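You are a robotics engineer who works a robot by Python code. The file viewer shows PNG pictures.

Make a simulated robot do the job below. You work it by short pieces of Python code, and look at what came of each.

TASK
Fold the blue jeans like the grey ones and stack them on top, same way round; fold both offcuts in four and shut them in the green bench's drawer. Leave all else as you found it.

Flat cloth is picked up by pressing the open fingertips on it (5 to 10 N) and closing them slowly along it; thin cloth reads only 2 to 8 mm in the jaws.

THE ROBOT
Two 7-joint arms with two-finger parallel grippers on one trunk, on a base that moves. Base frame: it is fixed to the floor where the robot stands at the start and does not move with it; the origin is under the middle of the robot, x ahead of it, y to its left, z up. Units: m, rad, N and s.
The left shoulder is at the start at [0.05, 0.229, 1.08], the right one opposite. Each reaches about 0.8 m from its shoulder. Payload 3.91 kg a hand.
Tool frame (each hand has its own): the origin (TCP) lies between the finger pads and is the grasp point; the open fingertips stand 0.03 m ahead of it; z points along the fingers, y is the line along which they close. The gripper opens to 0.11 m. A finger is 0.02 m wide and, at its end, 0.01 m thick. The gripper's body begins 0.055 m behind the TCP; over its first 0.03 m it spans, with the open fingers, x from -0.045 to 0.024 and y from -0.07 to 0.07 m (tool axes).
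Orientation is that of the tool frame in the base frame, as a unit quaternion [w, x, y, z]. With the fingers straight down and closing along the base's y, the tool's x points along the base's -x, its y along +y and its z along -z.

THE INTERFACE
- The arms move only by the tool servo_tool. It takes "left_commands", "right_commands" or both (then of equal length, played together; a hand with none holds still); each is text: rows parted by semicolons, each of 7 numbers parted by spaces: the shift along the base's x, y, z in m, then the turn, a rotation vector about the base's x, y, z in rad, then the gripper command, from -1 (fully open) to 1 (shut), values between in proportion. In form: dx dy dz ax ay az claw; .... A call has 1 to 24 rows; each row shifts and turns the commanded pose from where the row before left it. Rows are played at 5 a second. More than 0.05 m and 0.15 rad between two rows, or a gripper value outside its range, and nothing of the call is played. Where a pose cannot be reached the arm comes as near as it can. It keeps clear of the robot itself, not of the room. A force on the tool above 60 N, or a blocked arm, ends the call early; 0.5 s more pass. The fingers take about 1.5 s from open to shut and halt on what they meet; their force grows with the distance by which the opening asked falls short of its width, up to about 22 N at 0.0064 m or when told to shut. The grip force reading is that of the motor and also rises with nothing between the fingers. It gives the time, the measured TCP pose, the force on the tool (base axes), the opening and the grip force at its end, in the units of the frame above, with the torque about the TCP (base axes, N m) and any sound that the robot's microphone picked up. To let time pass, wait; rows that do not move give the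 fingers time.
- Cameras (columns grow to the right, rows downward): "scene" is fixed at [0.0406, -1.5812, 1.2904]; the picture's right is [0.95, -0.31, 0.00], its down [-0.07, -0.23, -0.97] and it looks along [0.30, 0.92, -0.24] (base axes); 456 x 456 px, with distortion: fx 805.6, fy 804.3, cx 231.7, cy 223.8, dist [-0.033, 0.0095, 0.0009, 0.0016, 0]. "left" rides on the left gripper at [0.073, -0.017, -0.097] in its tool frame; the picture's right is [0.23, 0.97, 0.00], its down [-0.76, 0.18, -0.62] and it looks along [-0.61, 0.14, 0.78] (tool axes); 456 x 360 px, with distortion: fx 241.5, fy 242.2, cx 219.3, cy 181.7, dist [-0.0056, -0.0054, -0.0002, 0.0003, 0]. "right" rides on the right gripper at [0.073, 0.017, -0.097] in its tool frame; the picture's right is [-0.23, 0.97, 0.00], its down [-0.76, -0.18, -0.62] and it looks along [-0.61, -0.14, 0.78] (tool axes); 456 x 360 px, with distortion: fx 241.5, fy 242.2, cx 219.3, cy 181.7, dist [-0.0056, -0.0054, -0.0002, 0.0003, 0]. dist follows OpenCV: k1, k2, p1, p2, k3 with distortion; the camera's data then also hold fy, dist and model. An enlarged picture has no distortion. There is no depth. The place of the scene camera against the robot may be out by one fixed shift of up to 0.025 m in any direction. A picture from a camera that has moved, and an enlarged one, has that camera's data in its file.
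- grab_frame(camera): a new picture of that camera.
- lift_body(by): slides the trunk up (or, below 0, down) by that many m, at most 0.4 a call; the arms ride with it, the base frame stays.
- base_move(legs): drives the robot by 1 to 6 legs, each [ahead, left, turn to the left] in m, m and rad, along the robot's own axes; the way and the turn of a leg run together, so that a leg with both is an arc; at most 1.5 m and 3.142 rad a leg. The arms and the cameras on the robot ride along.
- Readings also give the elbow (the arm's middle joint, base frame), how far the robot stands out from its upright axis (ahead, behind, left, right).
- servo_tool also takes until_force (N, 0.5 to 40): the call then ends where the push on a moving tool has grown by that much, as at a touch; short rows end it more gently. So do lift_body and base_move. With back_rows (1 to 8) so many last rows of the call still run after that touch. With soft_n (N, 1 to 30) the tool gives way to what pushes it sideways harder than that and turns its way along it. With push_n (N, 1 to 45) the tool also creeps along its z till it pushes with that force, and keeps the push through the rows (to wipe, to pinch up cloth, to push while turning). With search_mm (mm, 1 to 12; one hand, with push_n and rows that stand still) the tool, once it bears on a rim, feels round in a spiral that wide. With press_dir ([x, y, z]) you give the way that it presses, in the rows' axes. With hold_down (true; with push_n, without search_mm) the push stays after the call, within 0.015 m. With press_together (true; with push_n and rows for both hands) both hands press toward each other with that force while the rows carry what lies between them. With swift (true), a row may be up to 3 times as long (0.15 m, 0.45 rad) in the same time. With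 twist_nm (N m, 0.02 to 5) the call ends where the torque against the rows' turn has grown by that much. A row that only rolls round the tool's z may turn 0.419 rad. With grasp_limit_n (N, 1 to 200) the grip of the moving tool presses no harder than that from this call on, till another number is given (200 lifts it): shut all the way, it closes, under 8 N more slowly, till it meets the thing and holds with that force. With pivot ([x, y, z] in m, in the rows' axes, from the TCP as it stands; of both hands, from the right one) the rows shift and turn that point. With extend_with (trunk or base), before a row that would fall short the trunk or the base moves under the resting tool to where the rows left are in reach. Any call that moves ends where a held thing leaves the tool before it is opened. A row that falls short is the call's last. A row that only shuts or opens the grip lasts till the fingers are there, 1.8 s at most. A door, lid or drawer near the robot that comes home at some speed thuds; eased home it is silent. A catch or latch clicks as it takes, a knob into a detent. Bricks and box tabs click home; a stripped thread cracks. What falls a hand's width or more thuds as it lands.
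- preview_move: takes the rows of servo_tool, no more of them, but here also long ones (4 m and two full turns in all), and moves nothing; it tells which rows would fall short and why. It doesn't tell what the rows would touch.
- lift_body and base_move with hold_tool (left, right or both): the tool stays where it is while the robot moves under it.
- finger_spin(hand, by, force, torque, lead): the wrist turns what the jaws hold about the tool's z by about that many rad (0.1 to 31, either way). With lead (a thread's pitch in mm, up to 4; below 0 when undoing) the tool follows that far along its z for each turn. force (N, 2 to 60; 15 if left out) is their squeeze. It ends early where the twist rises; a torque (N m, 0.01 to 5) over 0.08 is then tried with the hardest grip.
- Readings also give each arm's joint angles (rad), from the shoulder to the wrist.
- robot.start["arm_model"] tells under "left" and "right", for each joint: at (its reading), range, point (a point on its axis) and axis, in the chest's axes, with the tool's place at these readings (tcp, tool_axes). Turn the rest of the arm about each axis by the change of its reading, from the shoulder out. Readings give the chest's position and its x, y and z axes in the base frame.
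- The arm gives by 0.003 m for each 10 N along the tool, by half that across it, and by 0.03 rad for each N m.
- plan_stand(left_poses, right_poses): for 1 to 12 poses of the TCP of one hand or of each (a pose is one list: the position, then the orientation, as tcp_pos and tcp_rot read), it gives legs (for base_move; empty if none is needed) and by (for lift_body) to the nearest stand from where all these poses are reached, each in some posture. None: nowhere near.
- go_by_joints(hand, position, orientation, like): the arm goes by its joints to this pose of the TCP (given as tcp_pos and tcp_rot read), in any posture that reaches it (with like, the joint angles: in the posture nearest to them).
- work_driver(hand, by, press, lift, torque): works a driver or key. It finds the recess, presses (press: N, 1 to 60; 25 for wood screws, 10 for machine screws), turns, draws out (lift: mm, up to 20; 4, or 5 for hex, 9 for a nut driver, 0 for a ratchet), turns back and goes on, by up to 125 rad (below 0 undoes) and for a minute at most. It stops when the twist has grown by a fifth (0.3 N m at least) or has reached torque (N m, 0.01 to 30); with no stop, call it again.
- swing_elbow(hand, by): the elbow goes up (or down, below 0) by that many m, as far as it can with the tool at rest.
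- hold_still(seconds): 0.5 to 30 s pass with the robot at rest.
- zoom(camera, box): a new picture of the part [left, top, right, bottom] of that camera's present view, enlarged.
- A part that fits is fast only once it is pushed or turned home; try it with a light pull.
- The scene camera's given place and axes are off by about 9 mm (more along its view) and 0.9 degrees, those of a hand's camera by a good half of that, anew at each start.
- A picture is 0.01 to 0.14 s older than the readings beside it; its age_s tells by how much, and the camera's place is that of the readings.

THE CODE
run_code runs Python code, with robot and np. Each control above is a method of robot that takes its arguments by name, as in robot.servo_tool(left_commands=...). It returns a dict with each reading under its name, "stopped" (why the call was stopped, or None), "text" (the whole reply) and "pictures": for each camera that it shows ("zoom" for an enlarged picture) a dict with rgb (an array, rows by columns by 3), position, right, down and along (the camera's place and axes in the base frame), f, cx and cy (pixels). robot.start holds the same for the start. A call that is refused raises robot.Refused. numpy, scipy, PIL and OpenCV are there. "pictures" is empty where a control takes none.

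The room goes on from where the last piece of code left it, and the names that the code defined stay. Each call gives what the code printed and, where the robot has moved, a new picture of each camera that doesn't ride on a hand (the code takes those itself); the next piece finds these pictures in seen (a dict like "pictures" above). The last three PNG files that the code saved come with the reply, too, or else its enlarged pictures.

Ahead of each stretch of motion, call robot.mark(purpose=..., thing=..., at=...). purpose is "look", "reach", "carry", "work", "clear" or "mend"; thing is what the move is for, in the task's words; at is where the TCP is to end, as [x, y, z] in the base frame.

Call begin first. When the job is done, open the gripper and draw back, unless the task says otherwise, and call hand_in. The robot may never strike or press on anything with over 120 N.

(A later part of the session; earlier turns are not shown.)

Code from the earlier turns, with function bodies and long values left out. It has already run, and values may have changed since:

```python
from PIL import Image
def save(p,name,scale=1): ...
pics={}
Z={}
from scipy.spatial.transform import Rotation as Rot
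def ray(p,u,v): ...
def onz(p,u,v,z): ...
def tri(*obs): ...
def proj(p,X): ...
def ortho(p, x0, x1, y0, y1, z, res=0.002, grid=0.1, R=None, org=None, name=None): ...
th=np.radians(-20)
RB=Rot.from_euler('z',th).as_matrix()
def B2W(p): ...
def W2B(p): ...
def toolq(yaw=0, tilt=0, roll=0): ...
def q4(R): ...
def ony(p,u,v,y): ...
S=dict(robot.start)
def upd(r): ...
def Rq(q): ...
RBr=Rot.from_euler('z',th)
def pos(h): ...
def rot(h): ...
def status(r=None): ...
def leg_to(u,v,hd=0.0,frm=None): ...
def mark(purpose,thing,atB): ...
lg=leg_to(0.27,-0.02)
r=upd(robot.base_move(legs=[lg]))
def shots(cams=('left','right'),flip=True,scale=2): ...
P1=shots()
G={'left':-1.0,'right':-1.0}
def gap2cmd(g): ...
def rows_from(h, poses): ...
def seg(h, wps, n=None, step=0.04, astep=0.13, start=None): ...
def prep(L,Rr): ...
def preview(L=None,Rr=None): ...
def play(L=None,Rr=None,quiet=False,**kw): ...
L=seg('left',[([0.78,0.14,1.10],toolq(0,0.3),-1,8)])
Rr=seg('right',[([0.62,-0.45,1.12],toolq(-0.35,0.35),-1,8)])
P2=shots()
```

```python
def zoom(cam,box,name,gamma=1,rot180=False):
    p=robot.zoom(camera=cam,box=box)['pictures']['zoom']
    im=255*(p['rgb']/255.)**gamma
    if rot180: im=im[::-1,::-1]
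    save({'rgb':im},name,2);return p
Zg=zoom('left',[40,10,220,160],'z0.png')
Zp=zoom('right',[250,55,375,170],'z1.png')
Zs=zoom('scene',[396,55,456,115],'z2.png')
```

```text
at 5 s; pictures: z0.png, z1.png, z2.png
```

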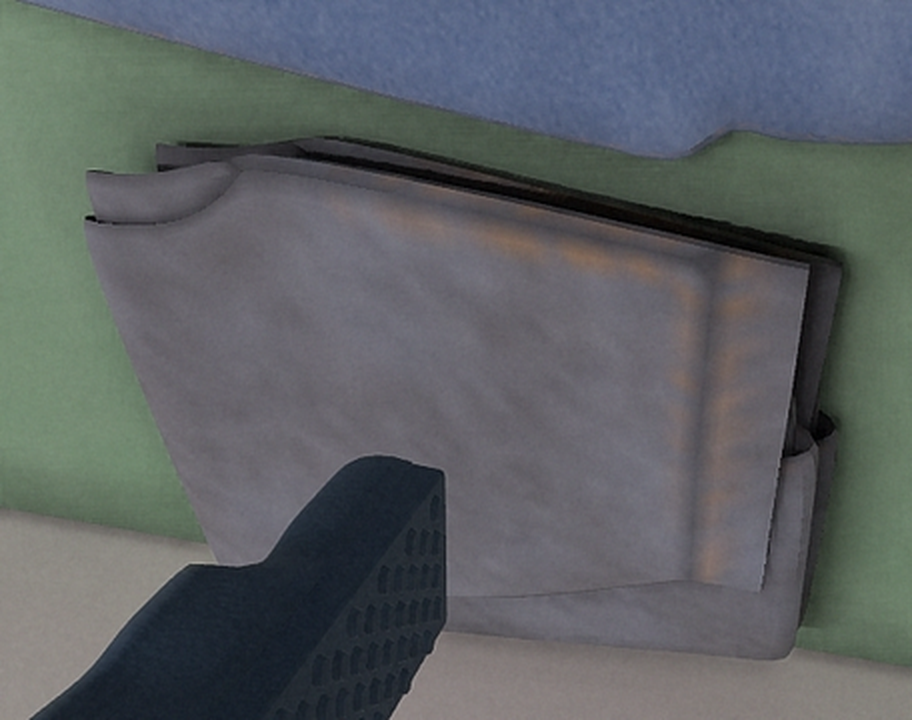

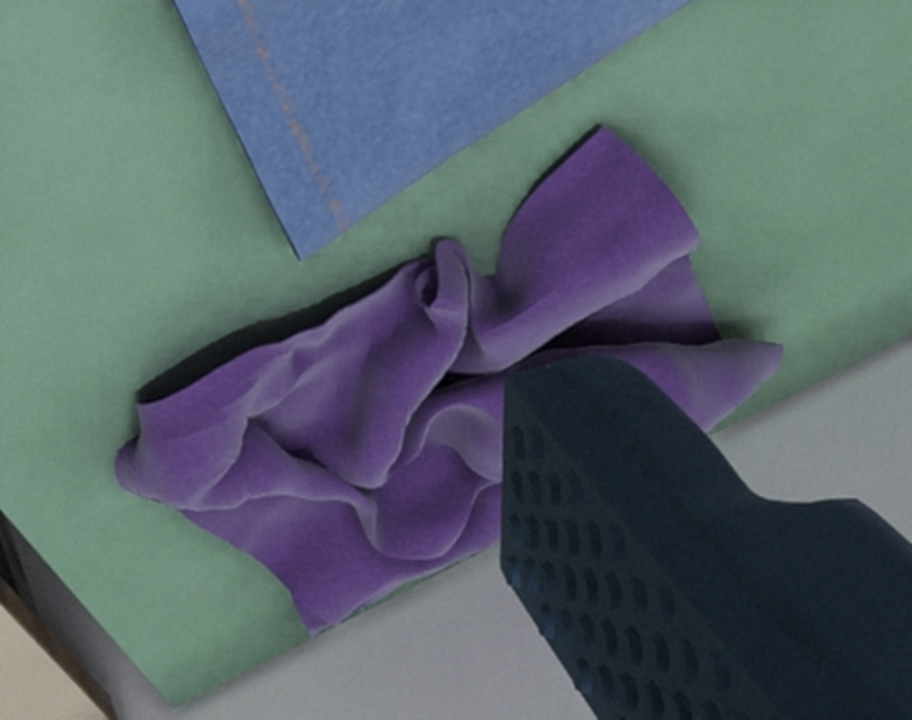

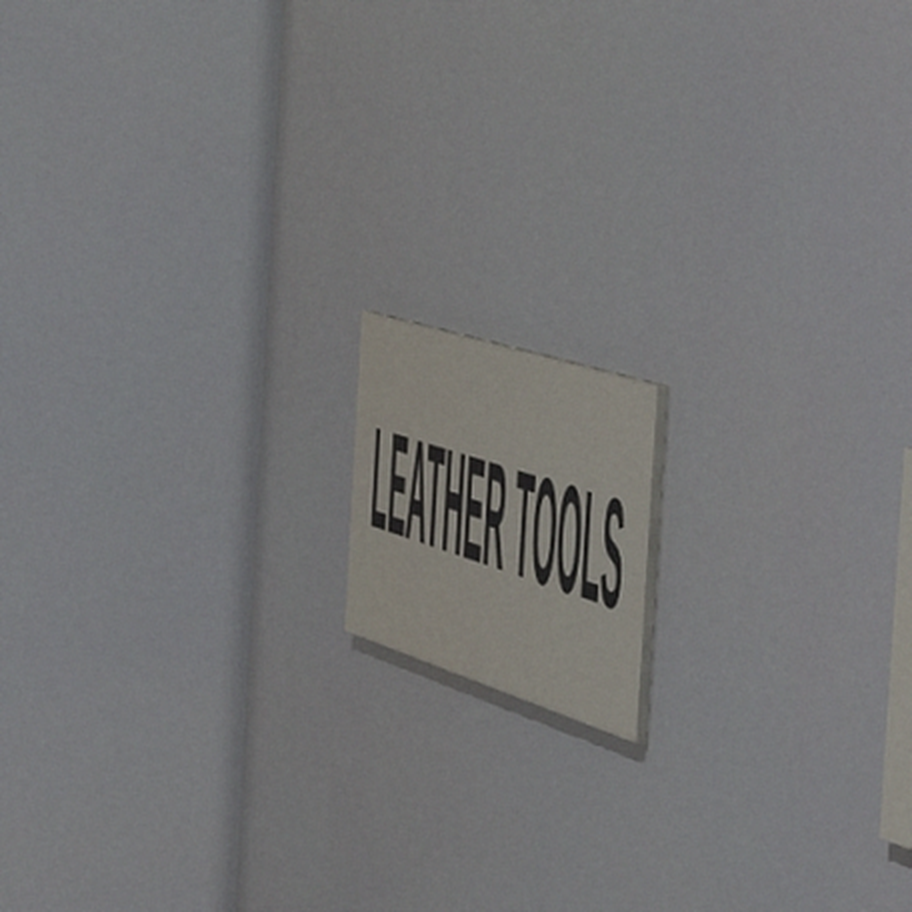

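```python
print(tri((Zg,808/2,266/2),(Z[4],370/2,178/2)))
print([W2B(x) for x in [tri((Zg,808/2,266/2),(Z[4],370/2,178/2))[0], tri((Zg,808/2,266/2),(P1['left'],558/2,468/2))[0],tri((Zg,88/2,172/2),(P1['left'],336/2,450/2))[0],tri((Zg,88/2,172/2),(Z[4],868/2,683/2))[0],tri((Zg,158/2,145/2),(Z[4],845/2,826/2))[0]]])
ortho(Zg,0.85,1.2,-0.1,0.3,0.835,res=0.0005,grid=0.05,R=RB,name='o1.png');
a=ortho(P1['left'],0.45,1.2,-0.55,0.45,0.795,res=0.001,R=RB,name='o2.png');
b=ortho(P2['right'],0.45,1.2,-0.55,0.0,0.785,res=0.001,R=RB);
c=ortho(P2['left'],0.45,1.2,-0.2,0.45,0.785,res=0.001,R=RB);
Image.fromarray(np.hstack([c,b])).save('o3.png')
```

```text
(array([ 0.8866, -0.1974,  0.8179]), [0.0109, 0.0109])
[array([0.9007, 0.1178, 0.8179]), array([0.8781, 0.1195, 0.8316]), array([ 0.896 , -0.0882,  0.8388]), array([ 0.9229, -0.1084,  0.8198]), array([ 0.9235, -0.0971,  0.7965])]
at 5 s; pictures: o1.png, o2.png, o3.png
```

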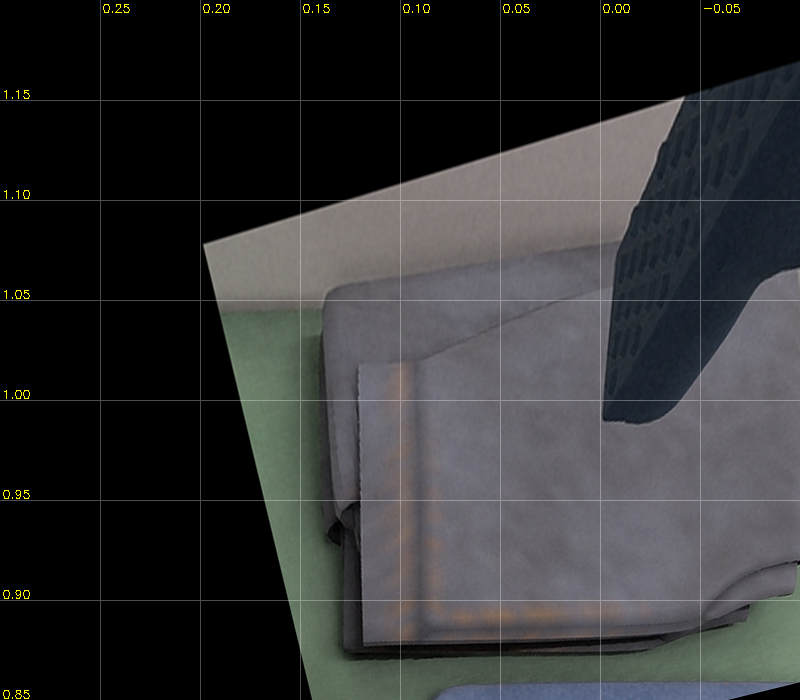

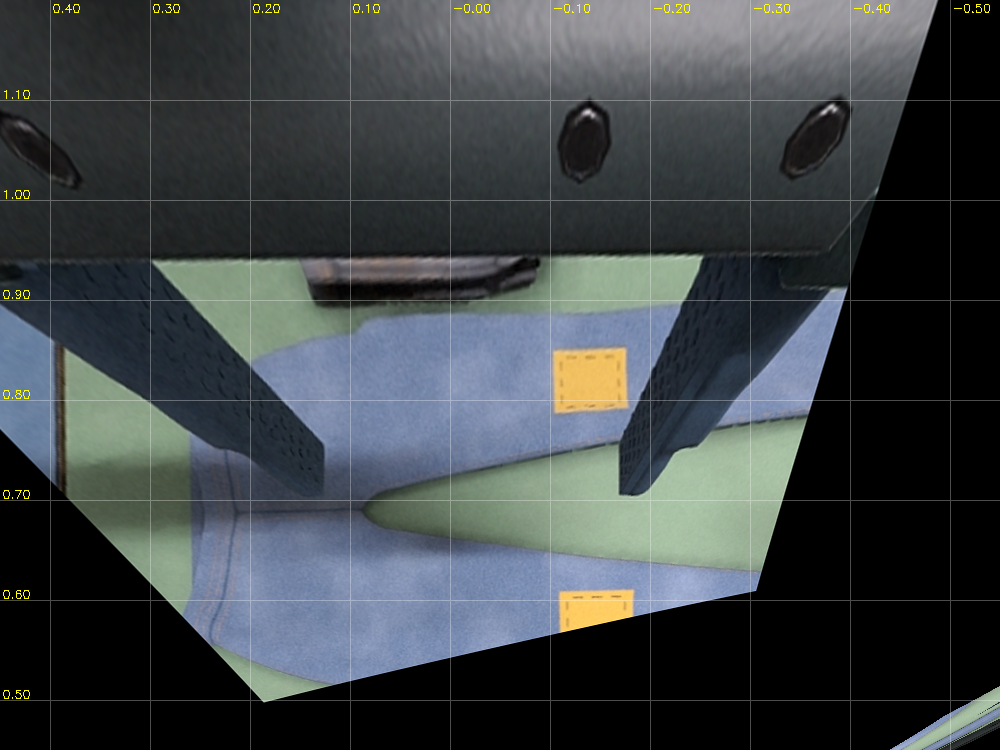

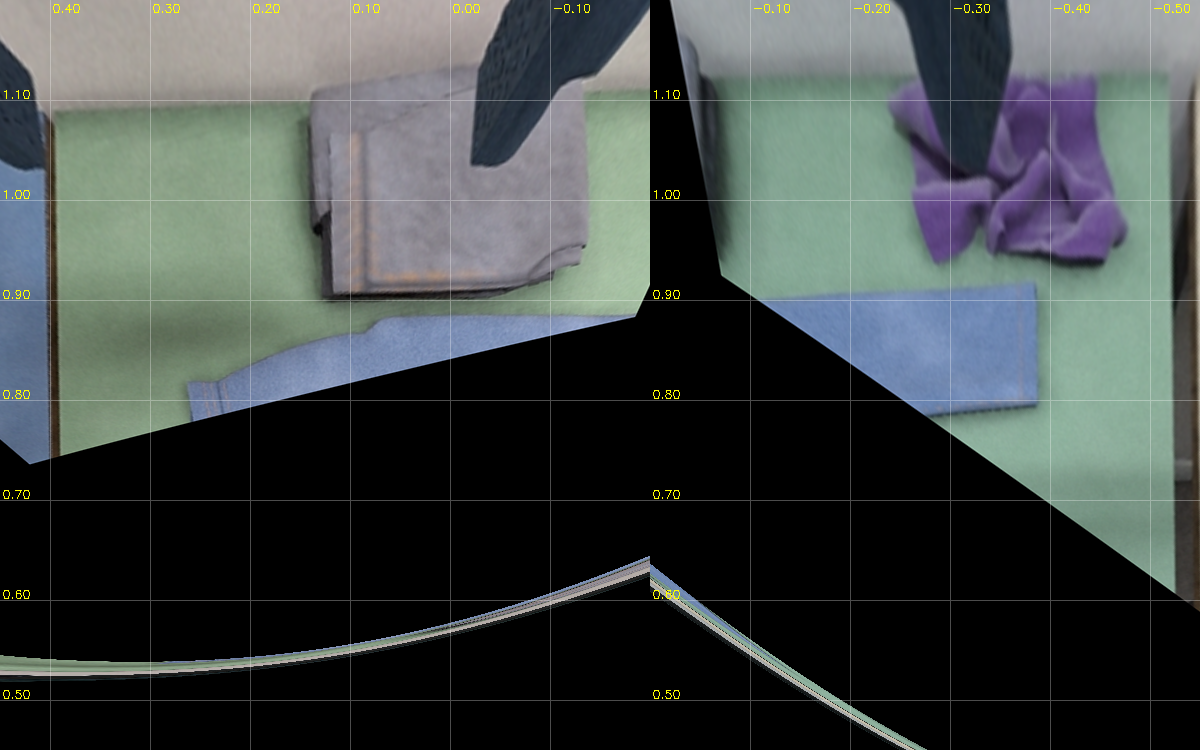

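```python
def tq(yaw=0,tilt=0,roll=0):
    return Rot.from_euler('z',th+yaw)*Rot.from_euler('y',-tilt)*Rot.from_euler('x',roll)*Rot.from_quat([0,1,0,0])
def campose(h,pB,R):
    ref=P2[h];R0=Rq(ref_q[h]);M=(R*R0.inv())
    p=dict(ref);p['position']=B2W(pB)+M.apply(np.array(ref['position'])-ref_p[h])
    for k in['right','down','along']:p[k]=M.apply(ref[k])
    return p
ref_q={h:list(S[h+'_tcp_rot']) for h in G};ref_p={h:np.array(S[h+'_tcp_pos']) for h in G}
for pB,R in [([0.86,-0.27,0.92],tq(1.25,0.6)),([0.88,-0.27,0.90],tq(1.3,0.7))]:
    c=campose('right',pB,R);print(W2B(c['position']),proj(c,[B2W(x) for x in [[0.9,-0.09,0.8],[1.09,-0.09,0.8],[0.9,0.13,0.8]]])[0])
    preview(None,seg('right',[(pB,R,-1)]))
```

```text
[ 0.8075 -0.3744  0.9591] [[246.6234 131.884 ]
 [144.8652 170.5111]
 [286.586  171.1525]]
every row is in reach
[ 0.8319 -0.3801  0.9273] [[253.6858 126.4261]
 [141.6529 163.2974]
 [284.9755 160.9888]]
right hand would fall short: row 13 (row 13: joint 1, 5 at its end (1 is at the shoulder); short by 0.023 m and 0.105 rad; another posture of the arm reaches the last pose; with extend_with the robot looks for a place from which the rows are in reach)
at 5 s; pictures: scene
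```

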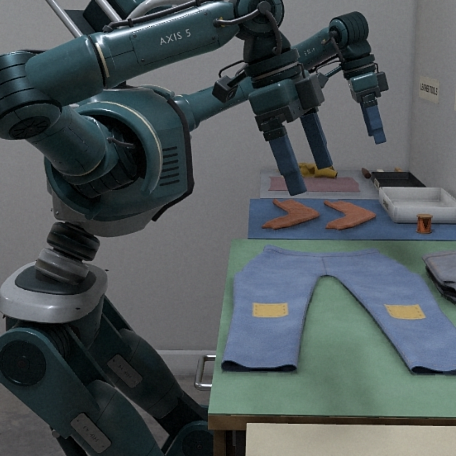

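```python
Rr=seg('right',[([0.85,-0.28,0.925],tq(1.1,0.55),-1)])
preview(None,Rr)
mark('look','grey jeans',[0.85,-0.28,0.925])
play(None,Rr)
P3=shots(('right',))
c=P3['right'];uv=proj(c,[B2W(x) for x in [[0.9,-0.09,0.8],[1.09,-0.09,0.8],[0.9,0.13,0.8]]])[0];print(uv)
u0,v0=uv.mean(0)
Zg2=zoom('right',[int(u0-105),int(v0-75),int(u0+75),int(v0+75)],'z0.png',0.7,True)
```

```text
every row is in reach
stopped: None | t 7.7 | extra: ["right joints allow a turn about the tool's z of: [4.189, -2.094]"]
left pos [0.7794 0.1401 1.1008] z [ 0.3  -0.   -0.96] y [0. 1. 0.] F [ 0.1 -0.4  0. ] gap 0.1101 gf 0.1 q [ 1.95  0.64 -1.44  1.6  -1.5   1.74 -2.16]
right pos [ 0.8511 -0.2797  0.9238] z [ 0.23  0.47 -0.85] y [-0.9   0.45  0.  ] F [-0.5 -1.3  0.2] gap 0.1101 gf 0.0 q [-1.16  2.36  0.9   1.33  2.4  -0.92 -0.93]
base [ 0.2711 -0.0205] -0.012 chest z 1.0801 out [0.65, 0.3, 0.46, 0.51]
[[263.2452 136.8019]
 [171.3339 179.0508]
 [312.3571 173.7745]]
at 8 s; pictures: scene, right.png, z0.png
```

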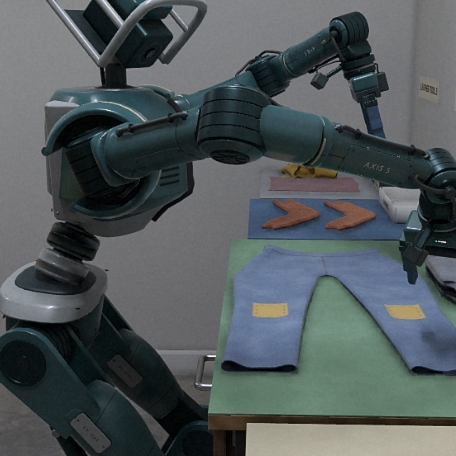

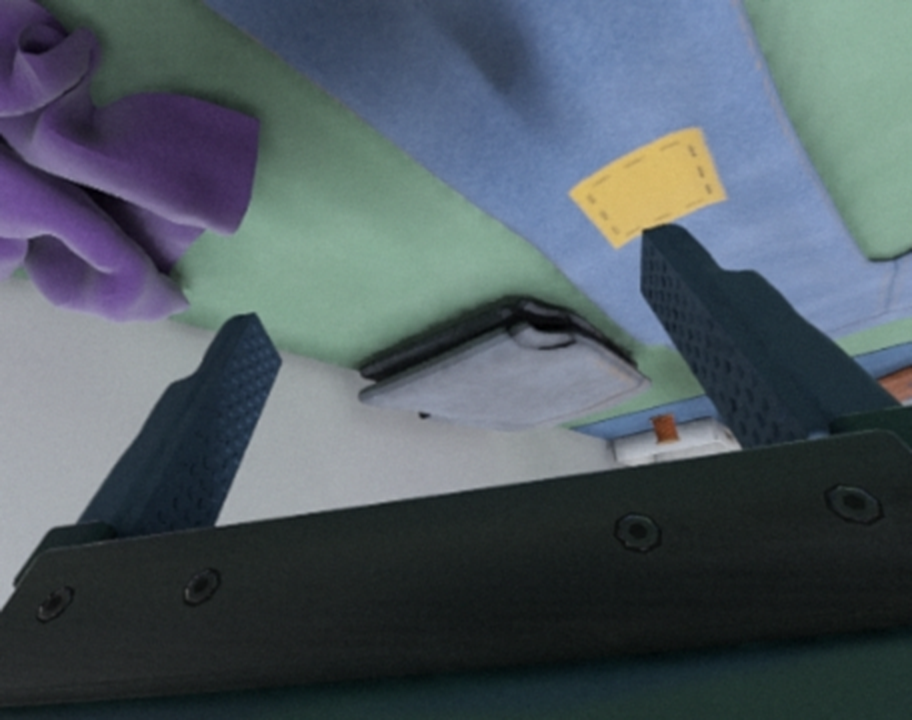

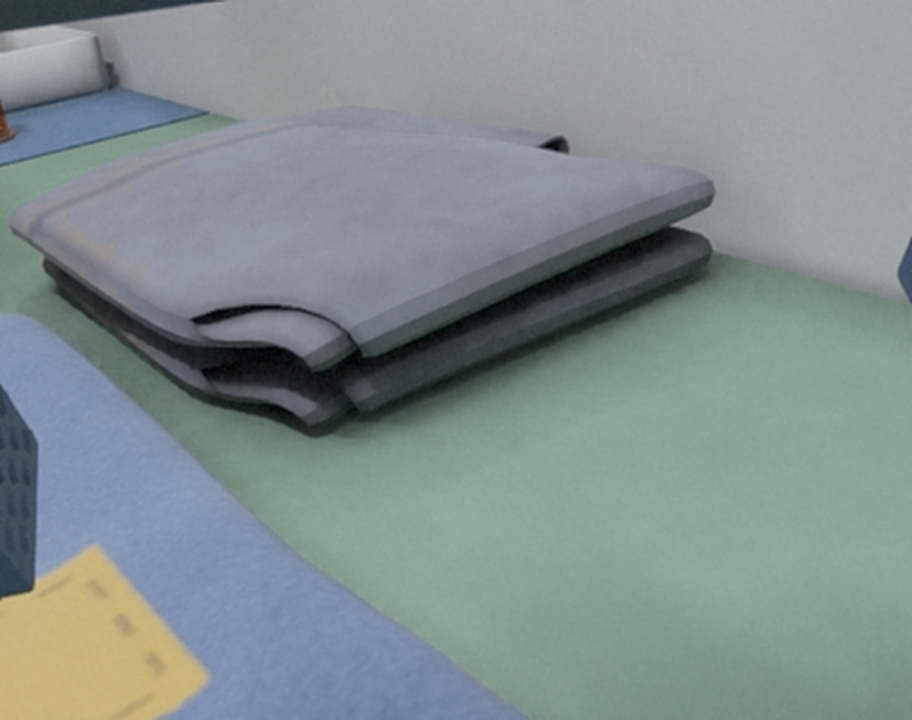

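```python
Zg3=zoom('right',[170,165,240,220],'z0.png',0.6,True)
Zg4=zoom('left',[160,50,225,155],'z1.png',0.6,True)
Zg5=zoom('right',[0,0,140,165],'z2.png',0.7,True)
def r180(p,u,v): h,w=p['rgb'].shape[:2];return (w-1-u/2,h-1-v/2)
for n,a,b in [('crotch tip top',(308,362),(88,172)),('fold start',(362,350),(88,222)),('crotch',(192,322),(238,170)),('waist near',(12,215),(808,266)),('low tip',(308,425),(158,145)),('waist far',(320,110),(762,590))]:
    X,e=tri((Zg2,*r180(Zg2,*a)),(Zg,b[0]/2,b[1]/2));print(n,W2B(X),e)
for z in[0.80,0.81,0.82,0.83]:
    print(z,'hem corner',W2B(onz(Zg2,*r180(Zg2,566,142),z)),'fold far',W2B(onz(Zg2,*r180(Zg2,714,188),z)))
```

```text
crotch tip top [ 0.904  -0.0946  0.8378] [0.0016, 0.0016]
fold start [ 0.9194 -0.0995  0.8379] [0.0007, 0.0007]
crotch [ 0.8897 -0.0474  0.8422] [0.0021, 0.0021]
waist near [0.8786 0.1182 0.8463] [0.0062, 0.0062]
low tip [ 0.9045 -0.0846  0.8143] [0.0014, 0.0014]
waist far [1.0194 0.1197 0.8502] [0.0127, 0.0127]
0.8 hem corner [1.1889 0.1379 0.8   ] fold far [1.1686 0.0028 0.8   ]
0.81 hem corner [1.165  0.1076 0.81  ] fold far [ 1.1459 -0.0195  0.81  ]
0.82 hem corner [1.1411 0.0774 0.82  ] fold far [ 1.1232 -0.0417  0.82  ]
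0.83 hem corner [1.1172 0.0472 0.83  ] fold far [ 1.1005 -0.0639  0.83  ]
at 8 s; pictures: z0.png, z1.png, z2.png
```

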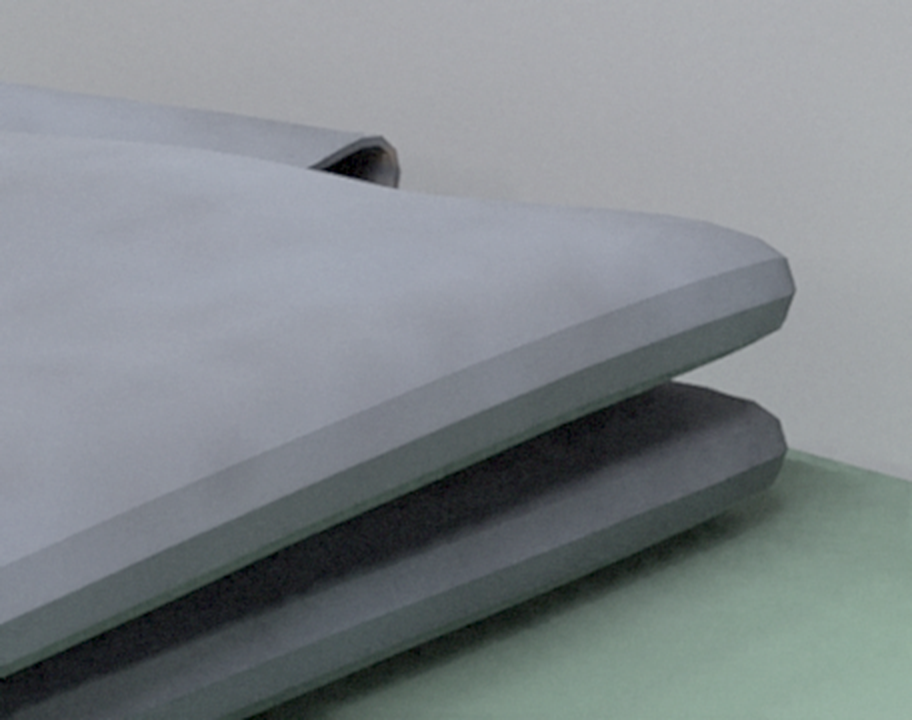

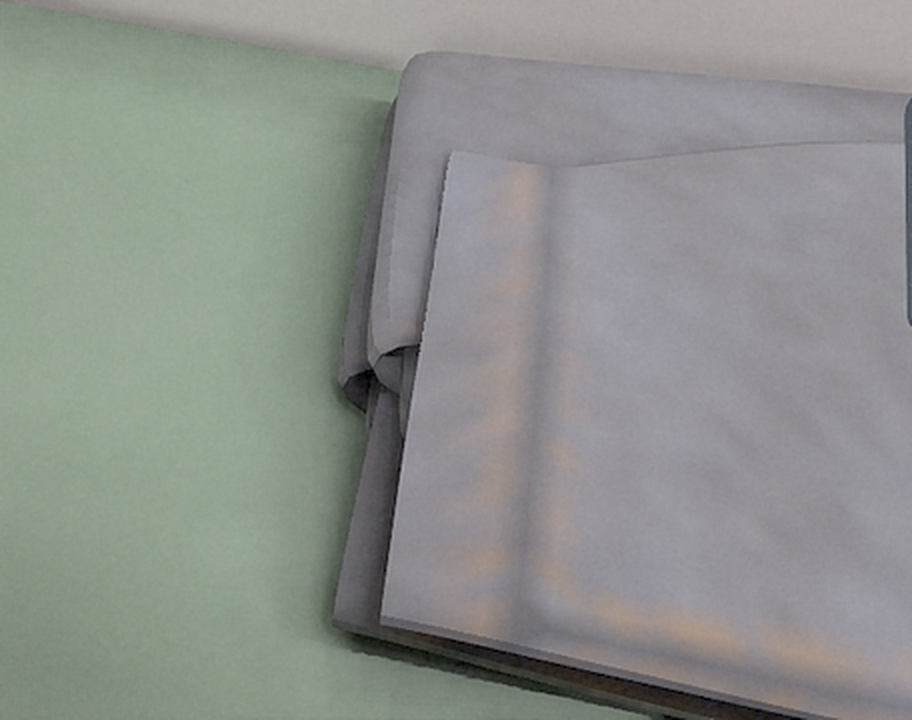

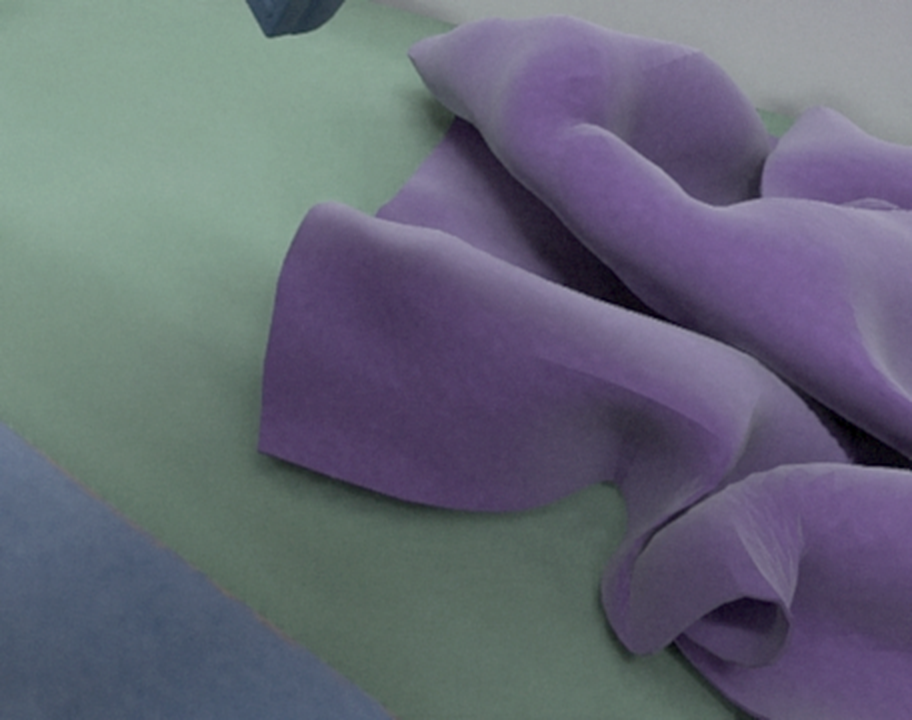

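```python
from scipy.optimize import least_squares
AM=robot.start['arm_model']
def fk(h,q,full=False):
    m=AM[h];R=np.eye(3);t=np.zeros(3);pts=[]
    for i in range(7):
        pts.append(R@np.array(m['point'][i])+t)
        Ri=Rot.from_rotvec(np.array(m['axis'][i])/np.linalg.norm(m['axis'][i])*(q[i]-m['at'][i])).as_matrix()
        ti=np.array(m['point'][i])-Ri@np.array(m['point'][i])
        t=R@ti+t;R=R@Ri
    p=R@np.array(m['tcp'])+t;Rt=R@np.array(m['tool_axes']).T
    return (p,Rt,pts) if full else (p,Rt)
def chest(base=None,z=None):
    if base is None:
        x,y,a=S['robot x, y, heading'];c=np.array([x,y,S['chest position'][2] if z is None else z])
    else:
        c=B2W([base[0],base[1],z or 1.08]);a=th+(base[2] if len(base)>2 else 0)
    return c,Rot.from_euler('z',a).as_matrix()
def ik(h,pB,R,q0,base=None,z=None,w=0.01):
    c,Rc=chest(base,z);pt=Rc.T@(B2W(pB)-c);Rt=Rc.T@R.as_matrix();rg=np.array(AM[h]['range'])
    q0=np.clip(q0,rg[:,0]+0.03,rg[:,1]-0.03)
    def f(q):
        p,Rr=fk(h,q);return np.r_[(p-pt)*5,Rot.from_matrix(Rr@Rt.T).as_rotvec(),w*(q-q0)]
    s=least_squares(f,q0,bounds=(rg[:,0]+0.02,rg[:,1]-0.02));e=f(s.x)
    return s.x,np.linalg.norm(e[:3])/5,np.linalg.norm(e[3:6]),W2B(Rc@fk(h,s.x,True)[2][3]+c)
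for h in G:
    c,Rc=chest();p,Rt=fk(h,S[h+'_joint angles']);print(W2B(Rc@p+c),pos(h),(Rot.from_matrix(Rc@Rt)*rot(h).inv()).magnitude())
ims=[ortho(P1['right'],0.45,1.0,-0.55,-0.1,0.795,res=0.001,grid=0.05,R=RB),ortho(pics['right'],0.45,1.0,-0.55,0.1,0.795,res=0.001,grid=0.05,R=RB)]
Image.fromarray(np.hstack(ims)).save('o1.png')
ims=[ortho(pics['left'],0.45,1.0,-0.15,0.4,0.795,res=0.001,grid=0.05,R=RB),ortho(P2['left'],0.45,1.0,-0.15,0.4,0.795,res=0.001,grid=0.05,R=RB)]
Image.fromarray(np.hstack(ims)).save('o2.png')
ims=[ortho(P3['right'],0.45,1.0,-0.35,0.3,0.795,res=0.001,grid=0.05,R=RB),ortho(P2['right'],0.45,1.0,-0.55,-0.1,0.795,res=0.001,grid=0.05,R=RB)]
Image.fromarray(np.hstack(ims)).save('o3.png')
```

```text
[0.7806 0.1405 1.1008] [0.7794 0.1401 1.1008] 0.001821805640084117
[ 0.8522 -0.279   0.9234] [ 0.8511 -0.2797  0.9238] 0.003210523212975035
at 8 s; pictures: o1.png, o2.png, o3.png
```

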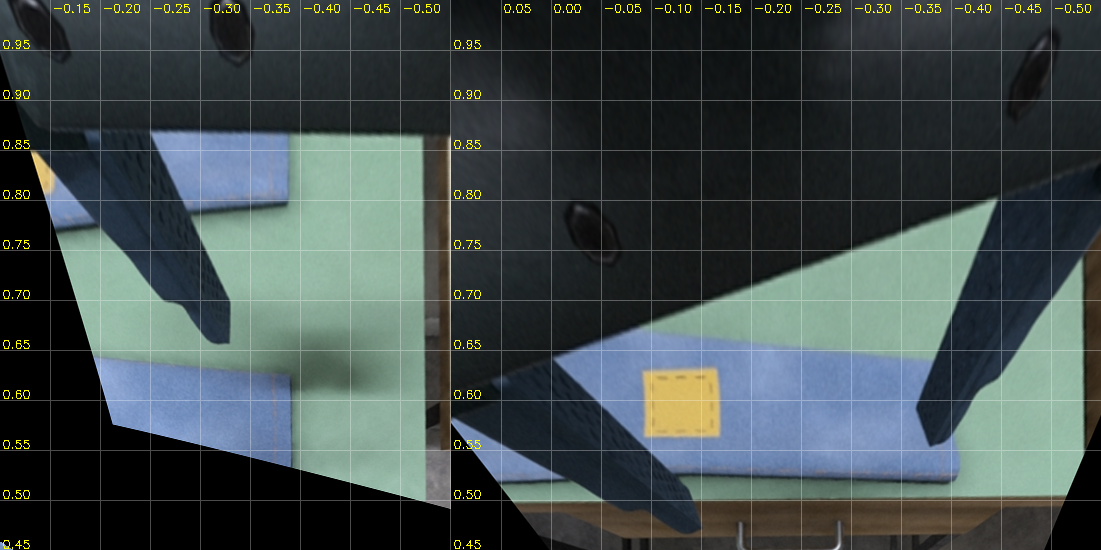

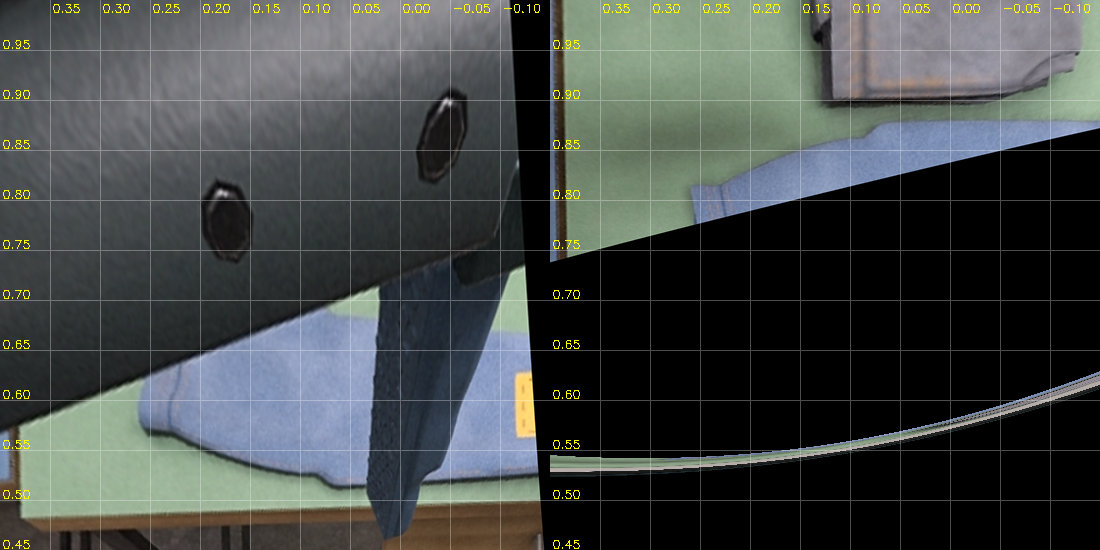

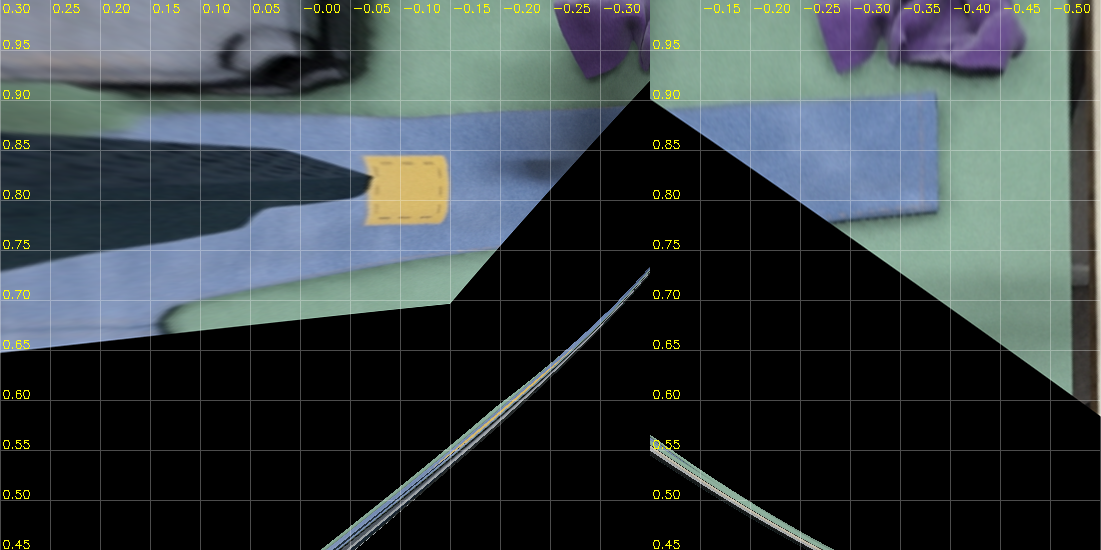

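```python
# observations: name -> list of (camname, picture, u, v) in 2x px
def o(c,p,u,v): return (c,p,(u+0.5)/2-0.5,(v+0.5)/2-0.5)
L0,R0_,L1,R1,L2,R2,R3=pics['left'],pics['right'],P1['left'],P1['right'],P2['left'],P2['right'],P3['right']
OBS={
'fp_near_L':[o('left',L1,335,325),o('right',R3,725,200),o('scene',Z[0],655,363)],
'fp_far_L':[o('left',L1,331,382),o('right',R3,617,248),o('scene',Z[0],778,363)],
'fp_far_R':[o('left',L1,252,371),o('right',R3,569,191),o('scene',Z[0],803,412)],
'fp_near_R':[o('left',L1,245,315),o('right',R3,700,127)],
'np_near_L':[o('right',R0_,672,364),o('scene',Z[0],189,358),o('left',L0,28,232)],
'np_near_R':[o('right',R0_,569,355),o('scene',Z[0],189,406)],
'np_far_R':[o('right',R0_,549,426),o('scene',Z[0],315,403),o('left',L1,226,52)],
'np_far_L':[o('right',R0_,643,430),o('scene',Z[0],311,358),o('left',L1,353,83),o('left',L0,24,296)],
'T_nl':[o('left',L0,600,432),o('scene',Z[0],113,130)],
'T_nr':[o('right',R1,188,4),o('scene',Z[0],28,752)],
'T_fl':[o('left',L2,612,324),o('right',R3,566,427)],
'crotch':[o('left',L1,601,269),o('right',R3,892,260),o('scene',Z[0],449,259)],
'hem_fi':[o('right',R1,565,417),o('right',R2,532,100),o('scene',Z[0],752,598)],
'hem_ni':[o('right',R1,528,201),o('scene',Z[0],345,590)],
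'g_tip':[('right',Zg2,*r180(Zg2,308,362)),o('left',Zg,88,172),o('scene',Z[4],868,683)],
'g_fold':[('right',Zg2,*r180(Zg2,362,350)),o('left',Zg,88,222)],
'g_crotch':[('right',Zg2,*r180(Zg2,192,322)),o('left',Zg,238,170),o('scene',Z[4],670,505)],
'g_waist':[('right',Zg2,*r180(Zg2,12,215)),o('left',Zg,808,266),o('scene',Z[4],370,178)],
'g_low':[('right',Zg2,*r180(Zg2,308,425)),o('left',Zg,158,145),o('scene',Z[4],845,826)],
'h1':[o('scene',Z[3],705,660),o('right',R0_,413,160)],
'h2':[o('scene',Z[3],722,560),o('right',R0_,585,178)],
'spool':[o('left',L2,765,290),o('scene',Z[0],800,48),o('right',R3,668,441)],
}
CAL={c:np.zeros(6) for c in['left','right','scene']}
def fix(c,p,cal=None):
    x=(cal or CAL)[c];A=np.stack([p['right'],p['down'],p['along']],1);A2=A@Rot.from_rotvec(x[3:]).as_matrix()
    q=dict(p);q['position']=np.array(p['position'])+A@x[:3];q['right'],q['down'],q['along']=A2.T;return q
def BA(verbose=True):
    names=list(OBS);X0=[tri(*[(p,u,v) for c,p,u,v in OBS[n]])[0] for n in names]
    def f(x):
        cal={c:x[6*i:6*i+6] for i,c in enumerate(['left','right','scene'])};X=x[18:].reshape(-1,3);e=[]
        for n,P in zip(names,X):
            for c,p,u,v in OBS[n]:
                uv,z=proj(fix(c,p,cal),P);e+=list((uv[0]-[u,v])/p['f']*z[0]/(0.002+0.003*z[0]*(c!='scene')))
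        for c in cal:
            s=np.array([0.004]*3+[0.007]*3) if c!='scene' else np.array([0.016]*3+[0.012]*3);e+=list(cal[c]/s)
        for n,P in zip(names,X):
            if n in ZK: e.append((P[2]-ZK[n])/0.002)
        return np.array(e)
    s=least_squares(f,np.r_[np.zeros(18),np.ravel(X0)],loss='soft_l1')
    for i,c in enumerate(['left','right','scene']):CAL[c]=s.x[6*i:6*i+6];print(c,CAL[c])
    if verbose:
        for n,P in zip(names,s.x[18:].reshape(-1,3)): print(n,W2B(P),tri(*[(fix(c,p),u,v) for c,p,u,v in OBS[n]])[1])
ZK={}
BA()
```

```text
left [-0.0004  0.0001  0.0002 -0.0024 -0.002   0.0103]
right [ 0.0002 -0.0008  0.0007  0.0132  0.0018 -0.0037]
scene [-0.0031  0.0073  0.0118  0.0112 -0.0145 -0.003 ]
fp_near_L [ 0.7751 -0.1022  0.8117] [0.0004, 0.0001, 0.0003]
fp_far_L [ 0.8352 -0.1011  0.8119] [0.0004, 0.0008, 0.0012]
fp_far_R [ 0.8362 -0.1679  0.8107] [0.001, 0.0016, 0.0009]
fp_near_R [ 0.7763 -0.1704  0.8141] [0.0011, 0.0011]
np_near_L [ 0.5444 -0.1083  0.8127] [0.0003, 0.0005, 0.0006]
np_near_R [ 0.5458 -0.1759  0.812 ] [0.0001, 0.0001]
np_far_R [ 0.6054 -0.1744  0.8143] [0.0008, 0.0006, 0.0005]
np_far_L [ 0.6048 -0.1054  0.8127] [0.0008, 0.0001, 0.001, 0.0008]
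T_nl [0.4815 0.3709 0.805 ] [0.0006, 0.0006]
T_nr [ 0.4972 -0.5185  0.8037] [0.0008, 0.0008]
T_fl [1.0794 0.393  0.7978] [0.0014, 0.0014]
crotch [0.6861 0.083  0.8079] [0.0006, 0.0008, 0.0013]
hem_fi [ 0.7756 -0.3844  0.8096] [0.0012, 0.001, 0.0019]
hem_ni [ 0.6137 -0.3905  0.8131] [0.0002, 0.0002]
g_tip [ 0.9034 -0.0956  0.8322] [0.0011, 0.0002, 0.0012]
g_fold [ 0.9186 -0.1     0.8338] [0.0008, 0.0008]
g_crotch [ 0.8883 -0.0474  0.8388] [0.0011, 0.0002, 0.001]
g_waist [0.8791 0.119  0.8367] [0.0038, 0.0021, 0.0022]
g_low [ 0.9041 -0.0852  0.8092] [0.0005, 0.0003, 0.0005]
h1 [ 0.4612 -0.2858  0.7336] [0.0, 0.0]
h2 [ 0.4591 -0.173   0.7339] [0.0, 0.0]
spool [0.9475 0.4696 0.8437] [0.0014, 0.0007, 0.0012]
at 8 s; pictures: none, as the robot has not moved
```

```python
def O(c,p,x0,x1,y0,y1,z,res=0.001,grid=0.05,name=None,gamma=1):
    q=fix(c,p)
    if gamma!=1: q['rgb']=255*(q['rgb']/255.)**gamma
    return ortho(q,x0,x1,y0,y1,z,res=res,grid=grid,R=RB,name=name)
def PZ(c,p,u,v,z,s=2): return W2B(onz(fix(c,p),(u+0.5)/s-0.5,(v+0.5)/s-0.5,z))
Image.fromarray(np.vstack([O('scene',Z[0],0.45,1.0,-0.55,0.4,0.81),O('left',L1,0.45,0.95,-0.55,0.4,0.81)])).save('o1.png')
Image.fromarray(np.hstack([O('left',L2,0.7,1.15,-0.15,0.4,0.81),O('right',R2,0.7,1.15,-0.55,-0.1,0.81)])).save('o2.png')
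Image.fromarray(np.vstack([O('left',Zg,0.85,1.15,-0.15,0.2,0.836,res=0.0005)])).save('o3.png')
print('far hem outer',PZ('right',R2,577,190,0.81),'waist far',PZ('left',L2,626,63,0.81),'near hem outer',PZ('right',R0_,205,262,0.81),'waist near',PZ('left',L0,447,436,0.815))
for z in[0.825,0.83,0.835,0.84]:
    print(z,'hem corner',W2B(onz(fix('right',Zg2),*r180(Zg2,566,142),z)),'fold far',W2B(onz(fix('right',Zg2),*r180(Zg2,714,188),z)))
```

```text
far hem outer [ 0.8841 -0.3806  0.81  ] waist far [0.8107 0.2578 0.81  ] near hem outer [ 0.5086 -0.3953  0.81  ] waist near [0.5559 0.2438 0.815 ]
0.825 hem corner [1.1082 0.0395 0.825 ] fold far [ 1.0953 -0.0666  0.825 ]
0.83 hem corner [1.0969 0.0251 0.83  ] fold far [ 1.0845 -0.0773  0.83  ]
0.835 hem corner [1.0856 0.0107 0.835 ] fold far [ 1.0736 -0.088   0.835 ]
0.84 hem corner [ 1.0743 -0.0037  0.84  ] fold far [ 1.0628 -0.0987  0.84  ]
at 8 s; pictures: o1.png, o2.png, o3.png
```

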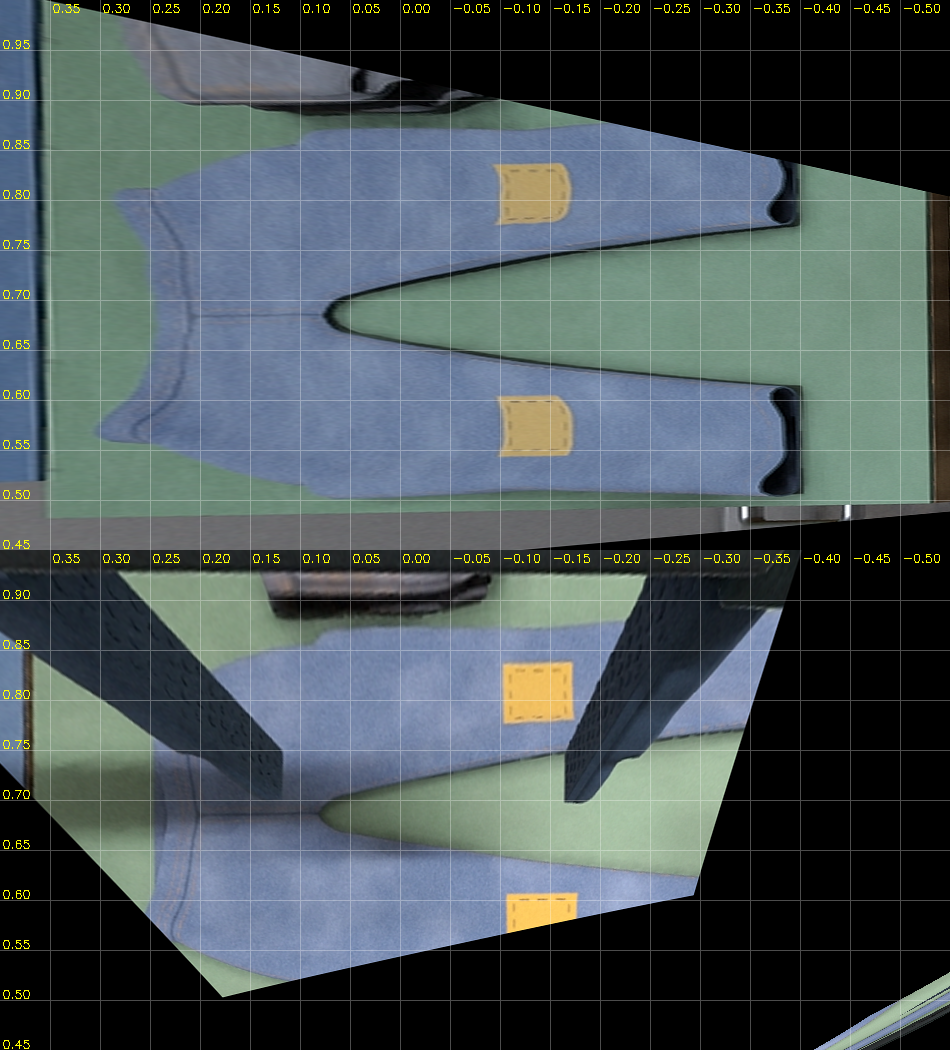

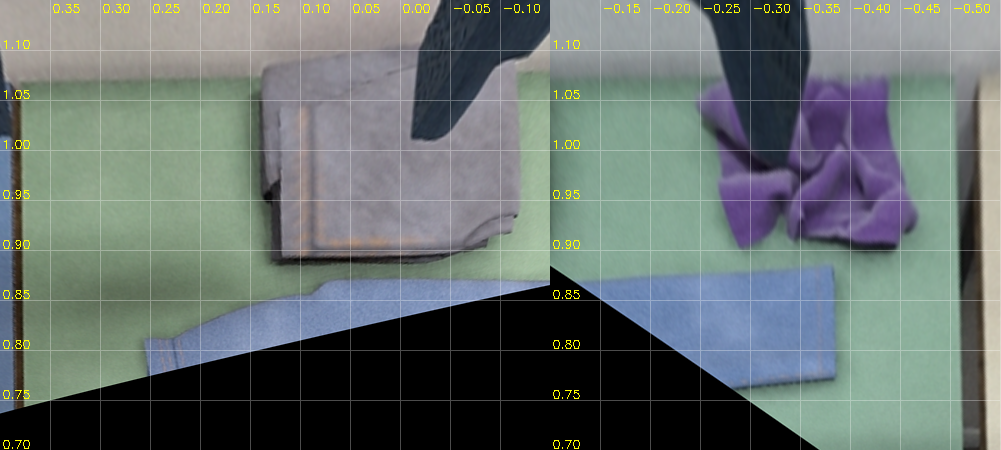

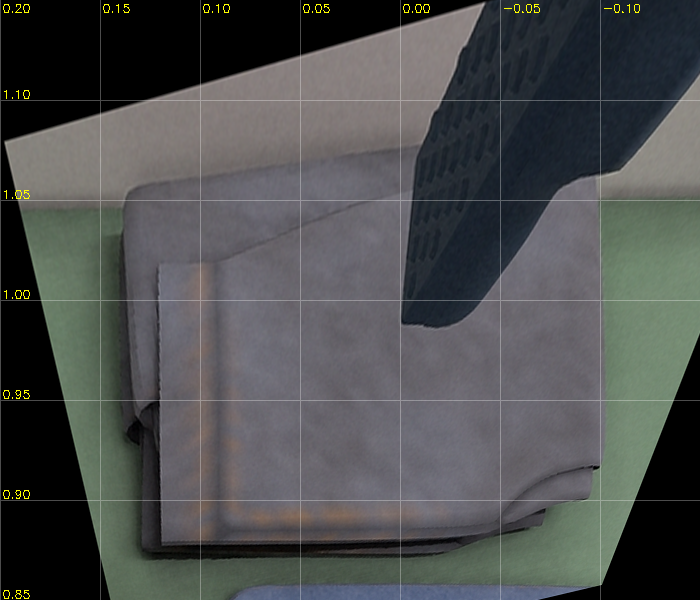

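```python
def TQ(yaw=0,lean=0,leandir=0):
    # fingers down with the given yaw, then leaned so that the fingers point toward bench direction leandir
    ax=B2W([np.sin(leandir),-np.cos(leandir),0])
    return Rot.from_rotvec(ax*lean)*tq(yaw)
def zdir(R): return W2B(R.as_matrix()[:,2])
def tip(p,R,g=None): return np.array(p,float)-0.03*zdir(R)
print(zdir(TQ(1.57,0.5,0)))
qR=np.array(S['right_joint angles']);qL=np.array(S['left_joint angles'])
for yaw in[1.571,-1.571]:
  for q0 in[qR,np.array([1.5,0.6,-1.2,1.0,-1.4,1.5,0])]:
    q,e,a,el=ik('right',[0.862,-0.33,0.83],TQ(yaw),q0);print('R',yaw,q.round(2),round(e,4),round(a,3),el)
  q,e,a,el=ik('left',[0.80,0.22,0.83],TQ(yaw),qL);print('L',yaw,q.round(2),round(e,4),round(a,3),el)
preview(None,seg('right',[([0.862,-0.33,0.88],TQ(1.571),0),([0.862,-0.33,0.83],None,0)]))
preview(None,seg('right',[([0.862,-0.33,0.88],TQ(0),0),([0.862,-0.33,0.83],None,0)]))
```

```text
[ 0.4794  0.     -0.8776]
R 1.571 [-1.13  2.55  0.59  1.31  2.18 -0.92 -1.22] 0.0304 0.118 [ 0.5613 -0.4178  1.1767]
R 1.571 [ 1.37  0.62 -1.39  1.01 -1.74  1.54  1.93] 0.0 0.0 [ 0.5749 -0.4184  1.0318]
L 1.571 [ 1.49  0.76 -1.63  1.47 -1.62  1.44 -0.84] 0.0 0.0 [0.5646 0.4029 1.0588]
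R -1.571 [-1.13  2.55  0.59  1.31  2.18 -0.92  1.92] 0.0304 0.118 [ 0.5613 -0.4178  1.1767]
R -1.571 [ 1.42  0.63 -1.48  1.01 -1.67  1.5  -1.2 ] 0.0 0.0 [ 0.5758 -0.4196  1.0421]
L -1.571 [ 2.05  0.56 -2.55  1.92 -1.94  0.78 -2.98] 0.0438 0.482 [0.5718 0.3602 1.1886]
right hand would fall short: row 5, 6, 7, 8 (row 5: joint 1, 2 at its end (1 is at the shoulder); short by 0.012 m and 0.122 rad; another posture of the arm reaches the last pose; with extend_with the robot looks for a place from which the rows are in reach)
right hand would fall short: row 9, 10, 11, 12 (row 9: joint 1, 2 at its end (1 is at the shoulder); short by 0.007 m and 0.122 rad; another posture of the arm reaches the last pose; with extend_with the robot looks for a place from which the rows are in reach)
at 8 s; pictures: scene
```

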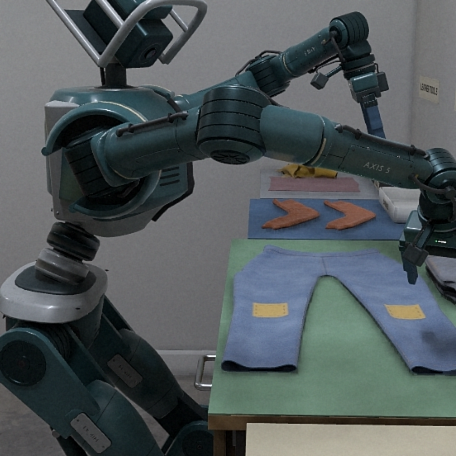

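```python
c,Rc=chest()
for yaw in[1.571,-1.571]:
  for q0 in[np.array([1.5,0.6,-1.2,1.0,-1.4,1.5,0]),np.array([1.5,0.6,-1.2,1.0,1.6,-1.5,0])]:
    q,e,a,el=ik('right',[0.80,-0.33,0.98],TQ(yaw),q0);print('R',yaw,q.round(2),round(e,4),round(a,3),el)
    print(np.array([W2B(Rc@fk('right',qR+(q-qR)*t)[0]+c) for t in np.linspace(0,1,7)]).round(2).tolist())
```

```text
R 1.571 [ 1.61  0.81 -1.34  1.38 -1.59  1.83  2.12] 0.0 0.0 [ 0.5424 -0.4648  1.0936]
[[0.85, -0.28, 0.92], [0.89, -0.54, 1.06], [0.83, -0.66, 1.15], [0.8, -0.61, 1.12], [0.81, -0.45, 1.04], [0.79, -0.32, 0.96], [0.8, -0.33, 0.98]]
R 1.571 [ 1.6   0.81 -1.32  1.38  1.54 -1.84 -1.02] 0.0 0.0 [ 0.5429 -0.4644  1.0912]
[[0.85, -0.28, 0.92], [0.8, -0.48, 0.99], [0.71, -0.59, 0.98], [0.67, -0.59, 0.92], [0.7, -0.51, 0.87], [0.76, -0.41, 0.89], [0.8, -0.33, 0.98]]
R -1.571 [ 1.62  0.82 -1.36  1.38 -1.59  1.82 -1.02] 0.0 0.0 [ 0.542  -0.4651  1.0955]
[[0.85, -0.28, 0.92], [0.89, -0.54, 1.06], [0.83, -0.66, 1.15], [0.8, -0.61, 1.12], [0.81, -0.45, 1.04], [0.79, -0.32, 0.96], [0.8, -0.33, 0.98]]
R -1.571 [ 1.57  0.81 -1.28  1.38  1.52 -1.86  2.12] 0.0 0.0 [ 0.5439 -0.4635  1.0865]
[[0.85, -0.28, 0.92], [0.8, -0.48, 0.99], [0.71, -0.59, 0.98], [0.67, -0.59, 0.92], [0.7, -0.51, 0.87], [0.76, -0.41, 0.89], [0.8, -0.33, 0.98]]
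at 8 s; pictures: none, as the robot has not moved
```

```python
pR=[0.85,-0.33,0.95]
q,e,a,el=ik('right',pR,TQ(-1.571),np.array([1.55,0.72,-1.4,1.2,-1.6,1.7,-1.1]));print(q,e,a)
mark('reach','blue jeans',pR)
try:
    r=upd(robot.go_by_joints(hand='right',position=[float(x) for x in B2W(pR)],orientation=q4(TQ(-1.571)),like=[float(x) for x in q]));status(r)
    g=gap2cmd(0.055)
    L=seg('left',[([0.792,0.215,0.90],TQ(1.571),g)])
    Rr=seg('right',[([0.862,-0.33,0.90],TQ(-1.571),g,len(L))])
    mark('reach','blue jeans',[0.792,0.215,0.90])
    play(L,Rr)
    P4=shots()
except robot.Refused as ex: print('refused',ex)
```

```text
[ 1.6015  0.6719 -1.4141  1.1004 -1.6295  1.7383 -1.1571] 4.519362044984119e-06 2.3315221298025297e-05
stopped: None | t 14.4 | extra: []
left pos [0.7794 0.1402 1.1007] z [ 0.3  -0.   -0.96] y [0. 1. 0.] F [ 0.  -0.4  0.3] gap 0.1101 gf 0.0 q [ 1.95  0.64 -1.44  1.6  -1.5   1.74 -2.16]
right pos [ 0.8498 -0.3305  0.9503] z [ 0. -0. -1.] y [1. 0. 0.] F [ 0.6 -0.2  0.2] gap 0.1101 gf 0.0 q [ 1.58  0.66 -1.38  1.09 -1.66  1.75 -1.16]
base [ 0.2711 -0.0205] -0.012 chest z 1.0798 out [0.65, 0.3, 0.46, 0.47]
stopped: None | t 17.5 | extra: ["left joints allow a turn about the tool's z of: [2.094, -3.84]", "right joints allow a turn about the tool's z of: [4.189, -1.745]"]
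left pos [0.7921 0.2158 0.9002] z [-0. -0. -1.] y [-1.   -0.01  0.  ] F [-0.2 -0.4 -0.1] gap 0.055 gf 0.0 q [ 1.62  0.78 -1.61  1.52 -1.53  1.57 -0.81]
right pos [ 0.8626 -0.3298  0.8994] z [-0. -0. -1.] y [ 1. -0. -0.] F [ 0.1 -0.1  0.3] gap 0.055 gf 0.0 q [ 1.5   0.63 -1.4   1.02 -1.69  1.66 -1.2 ]
base [ 0.2711 -0.0205] -0.012 chest z 1.0807 out [0.65, 0.3, 0.49, 0.46]
at 17 s; pictures: scene, left.png, right.png
```

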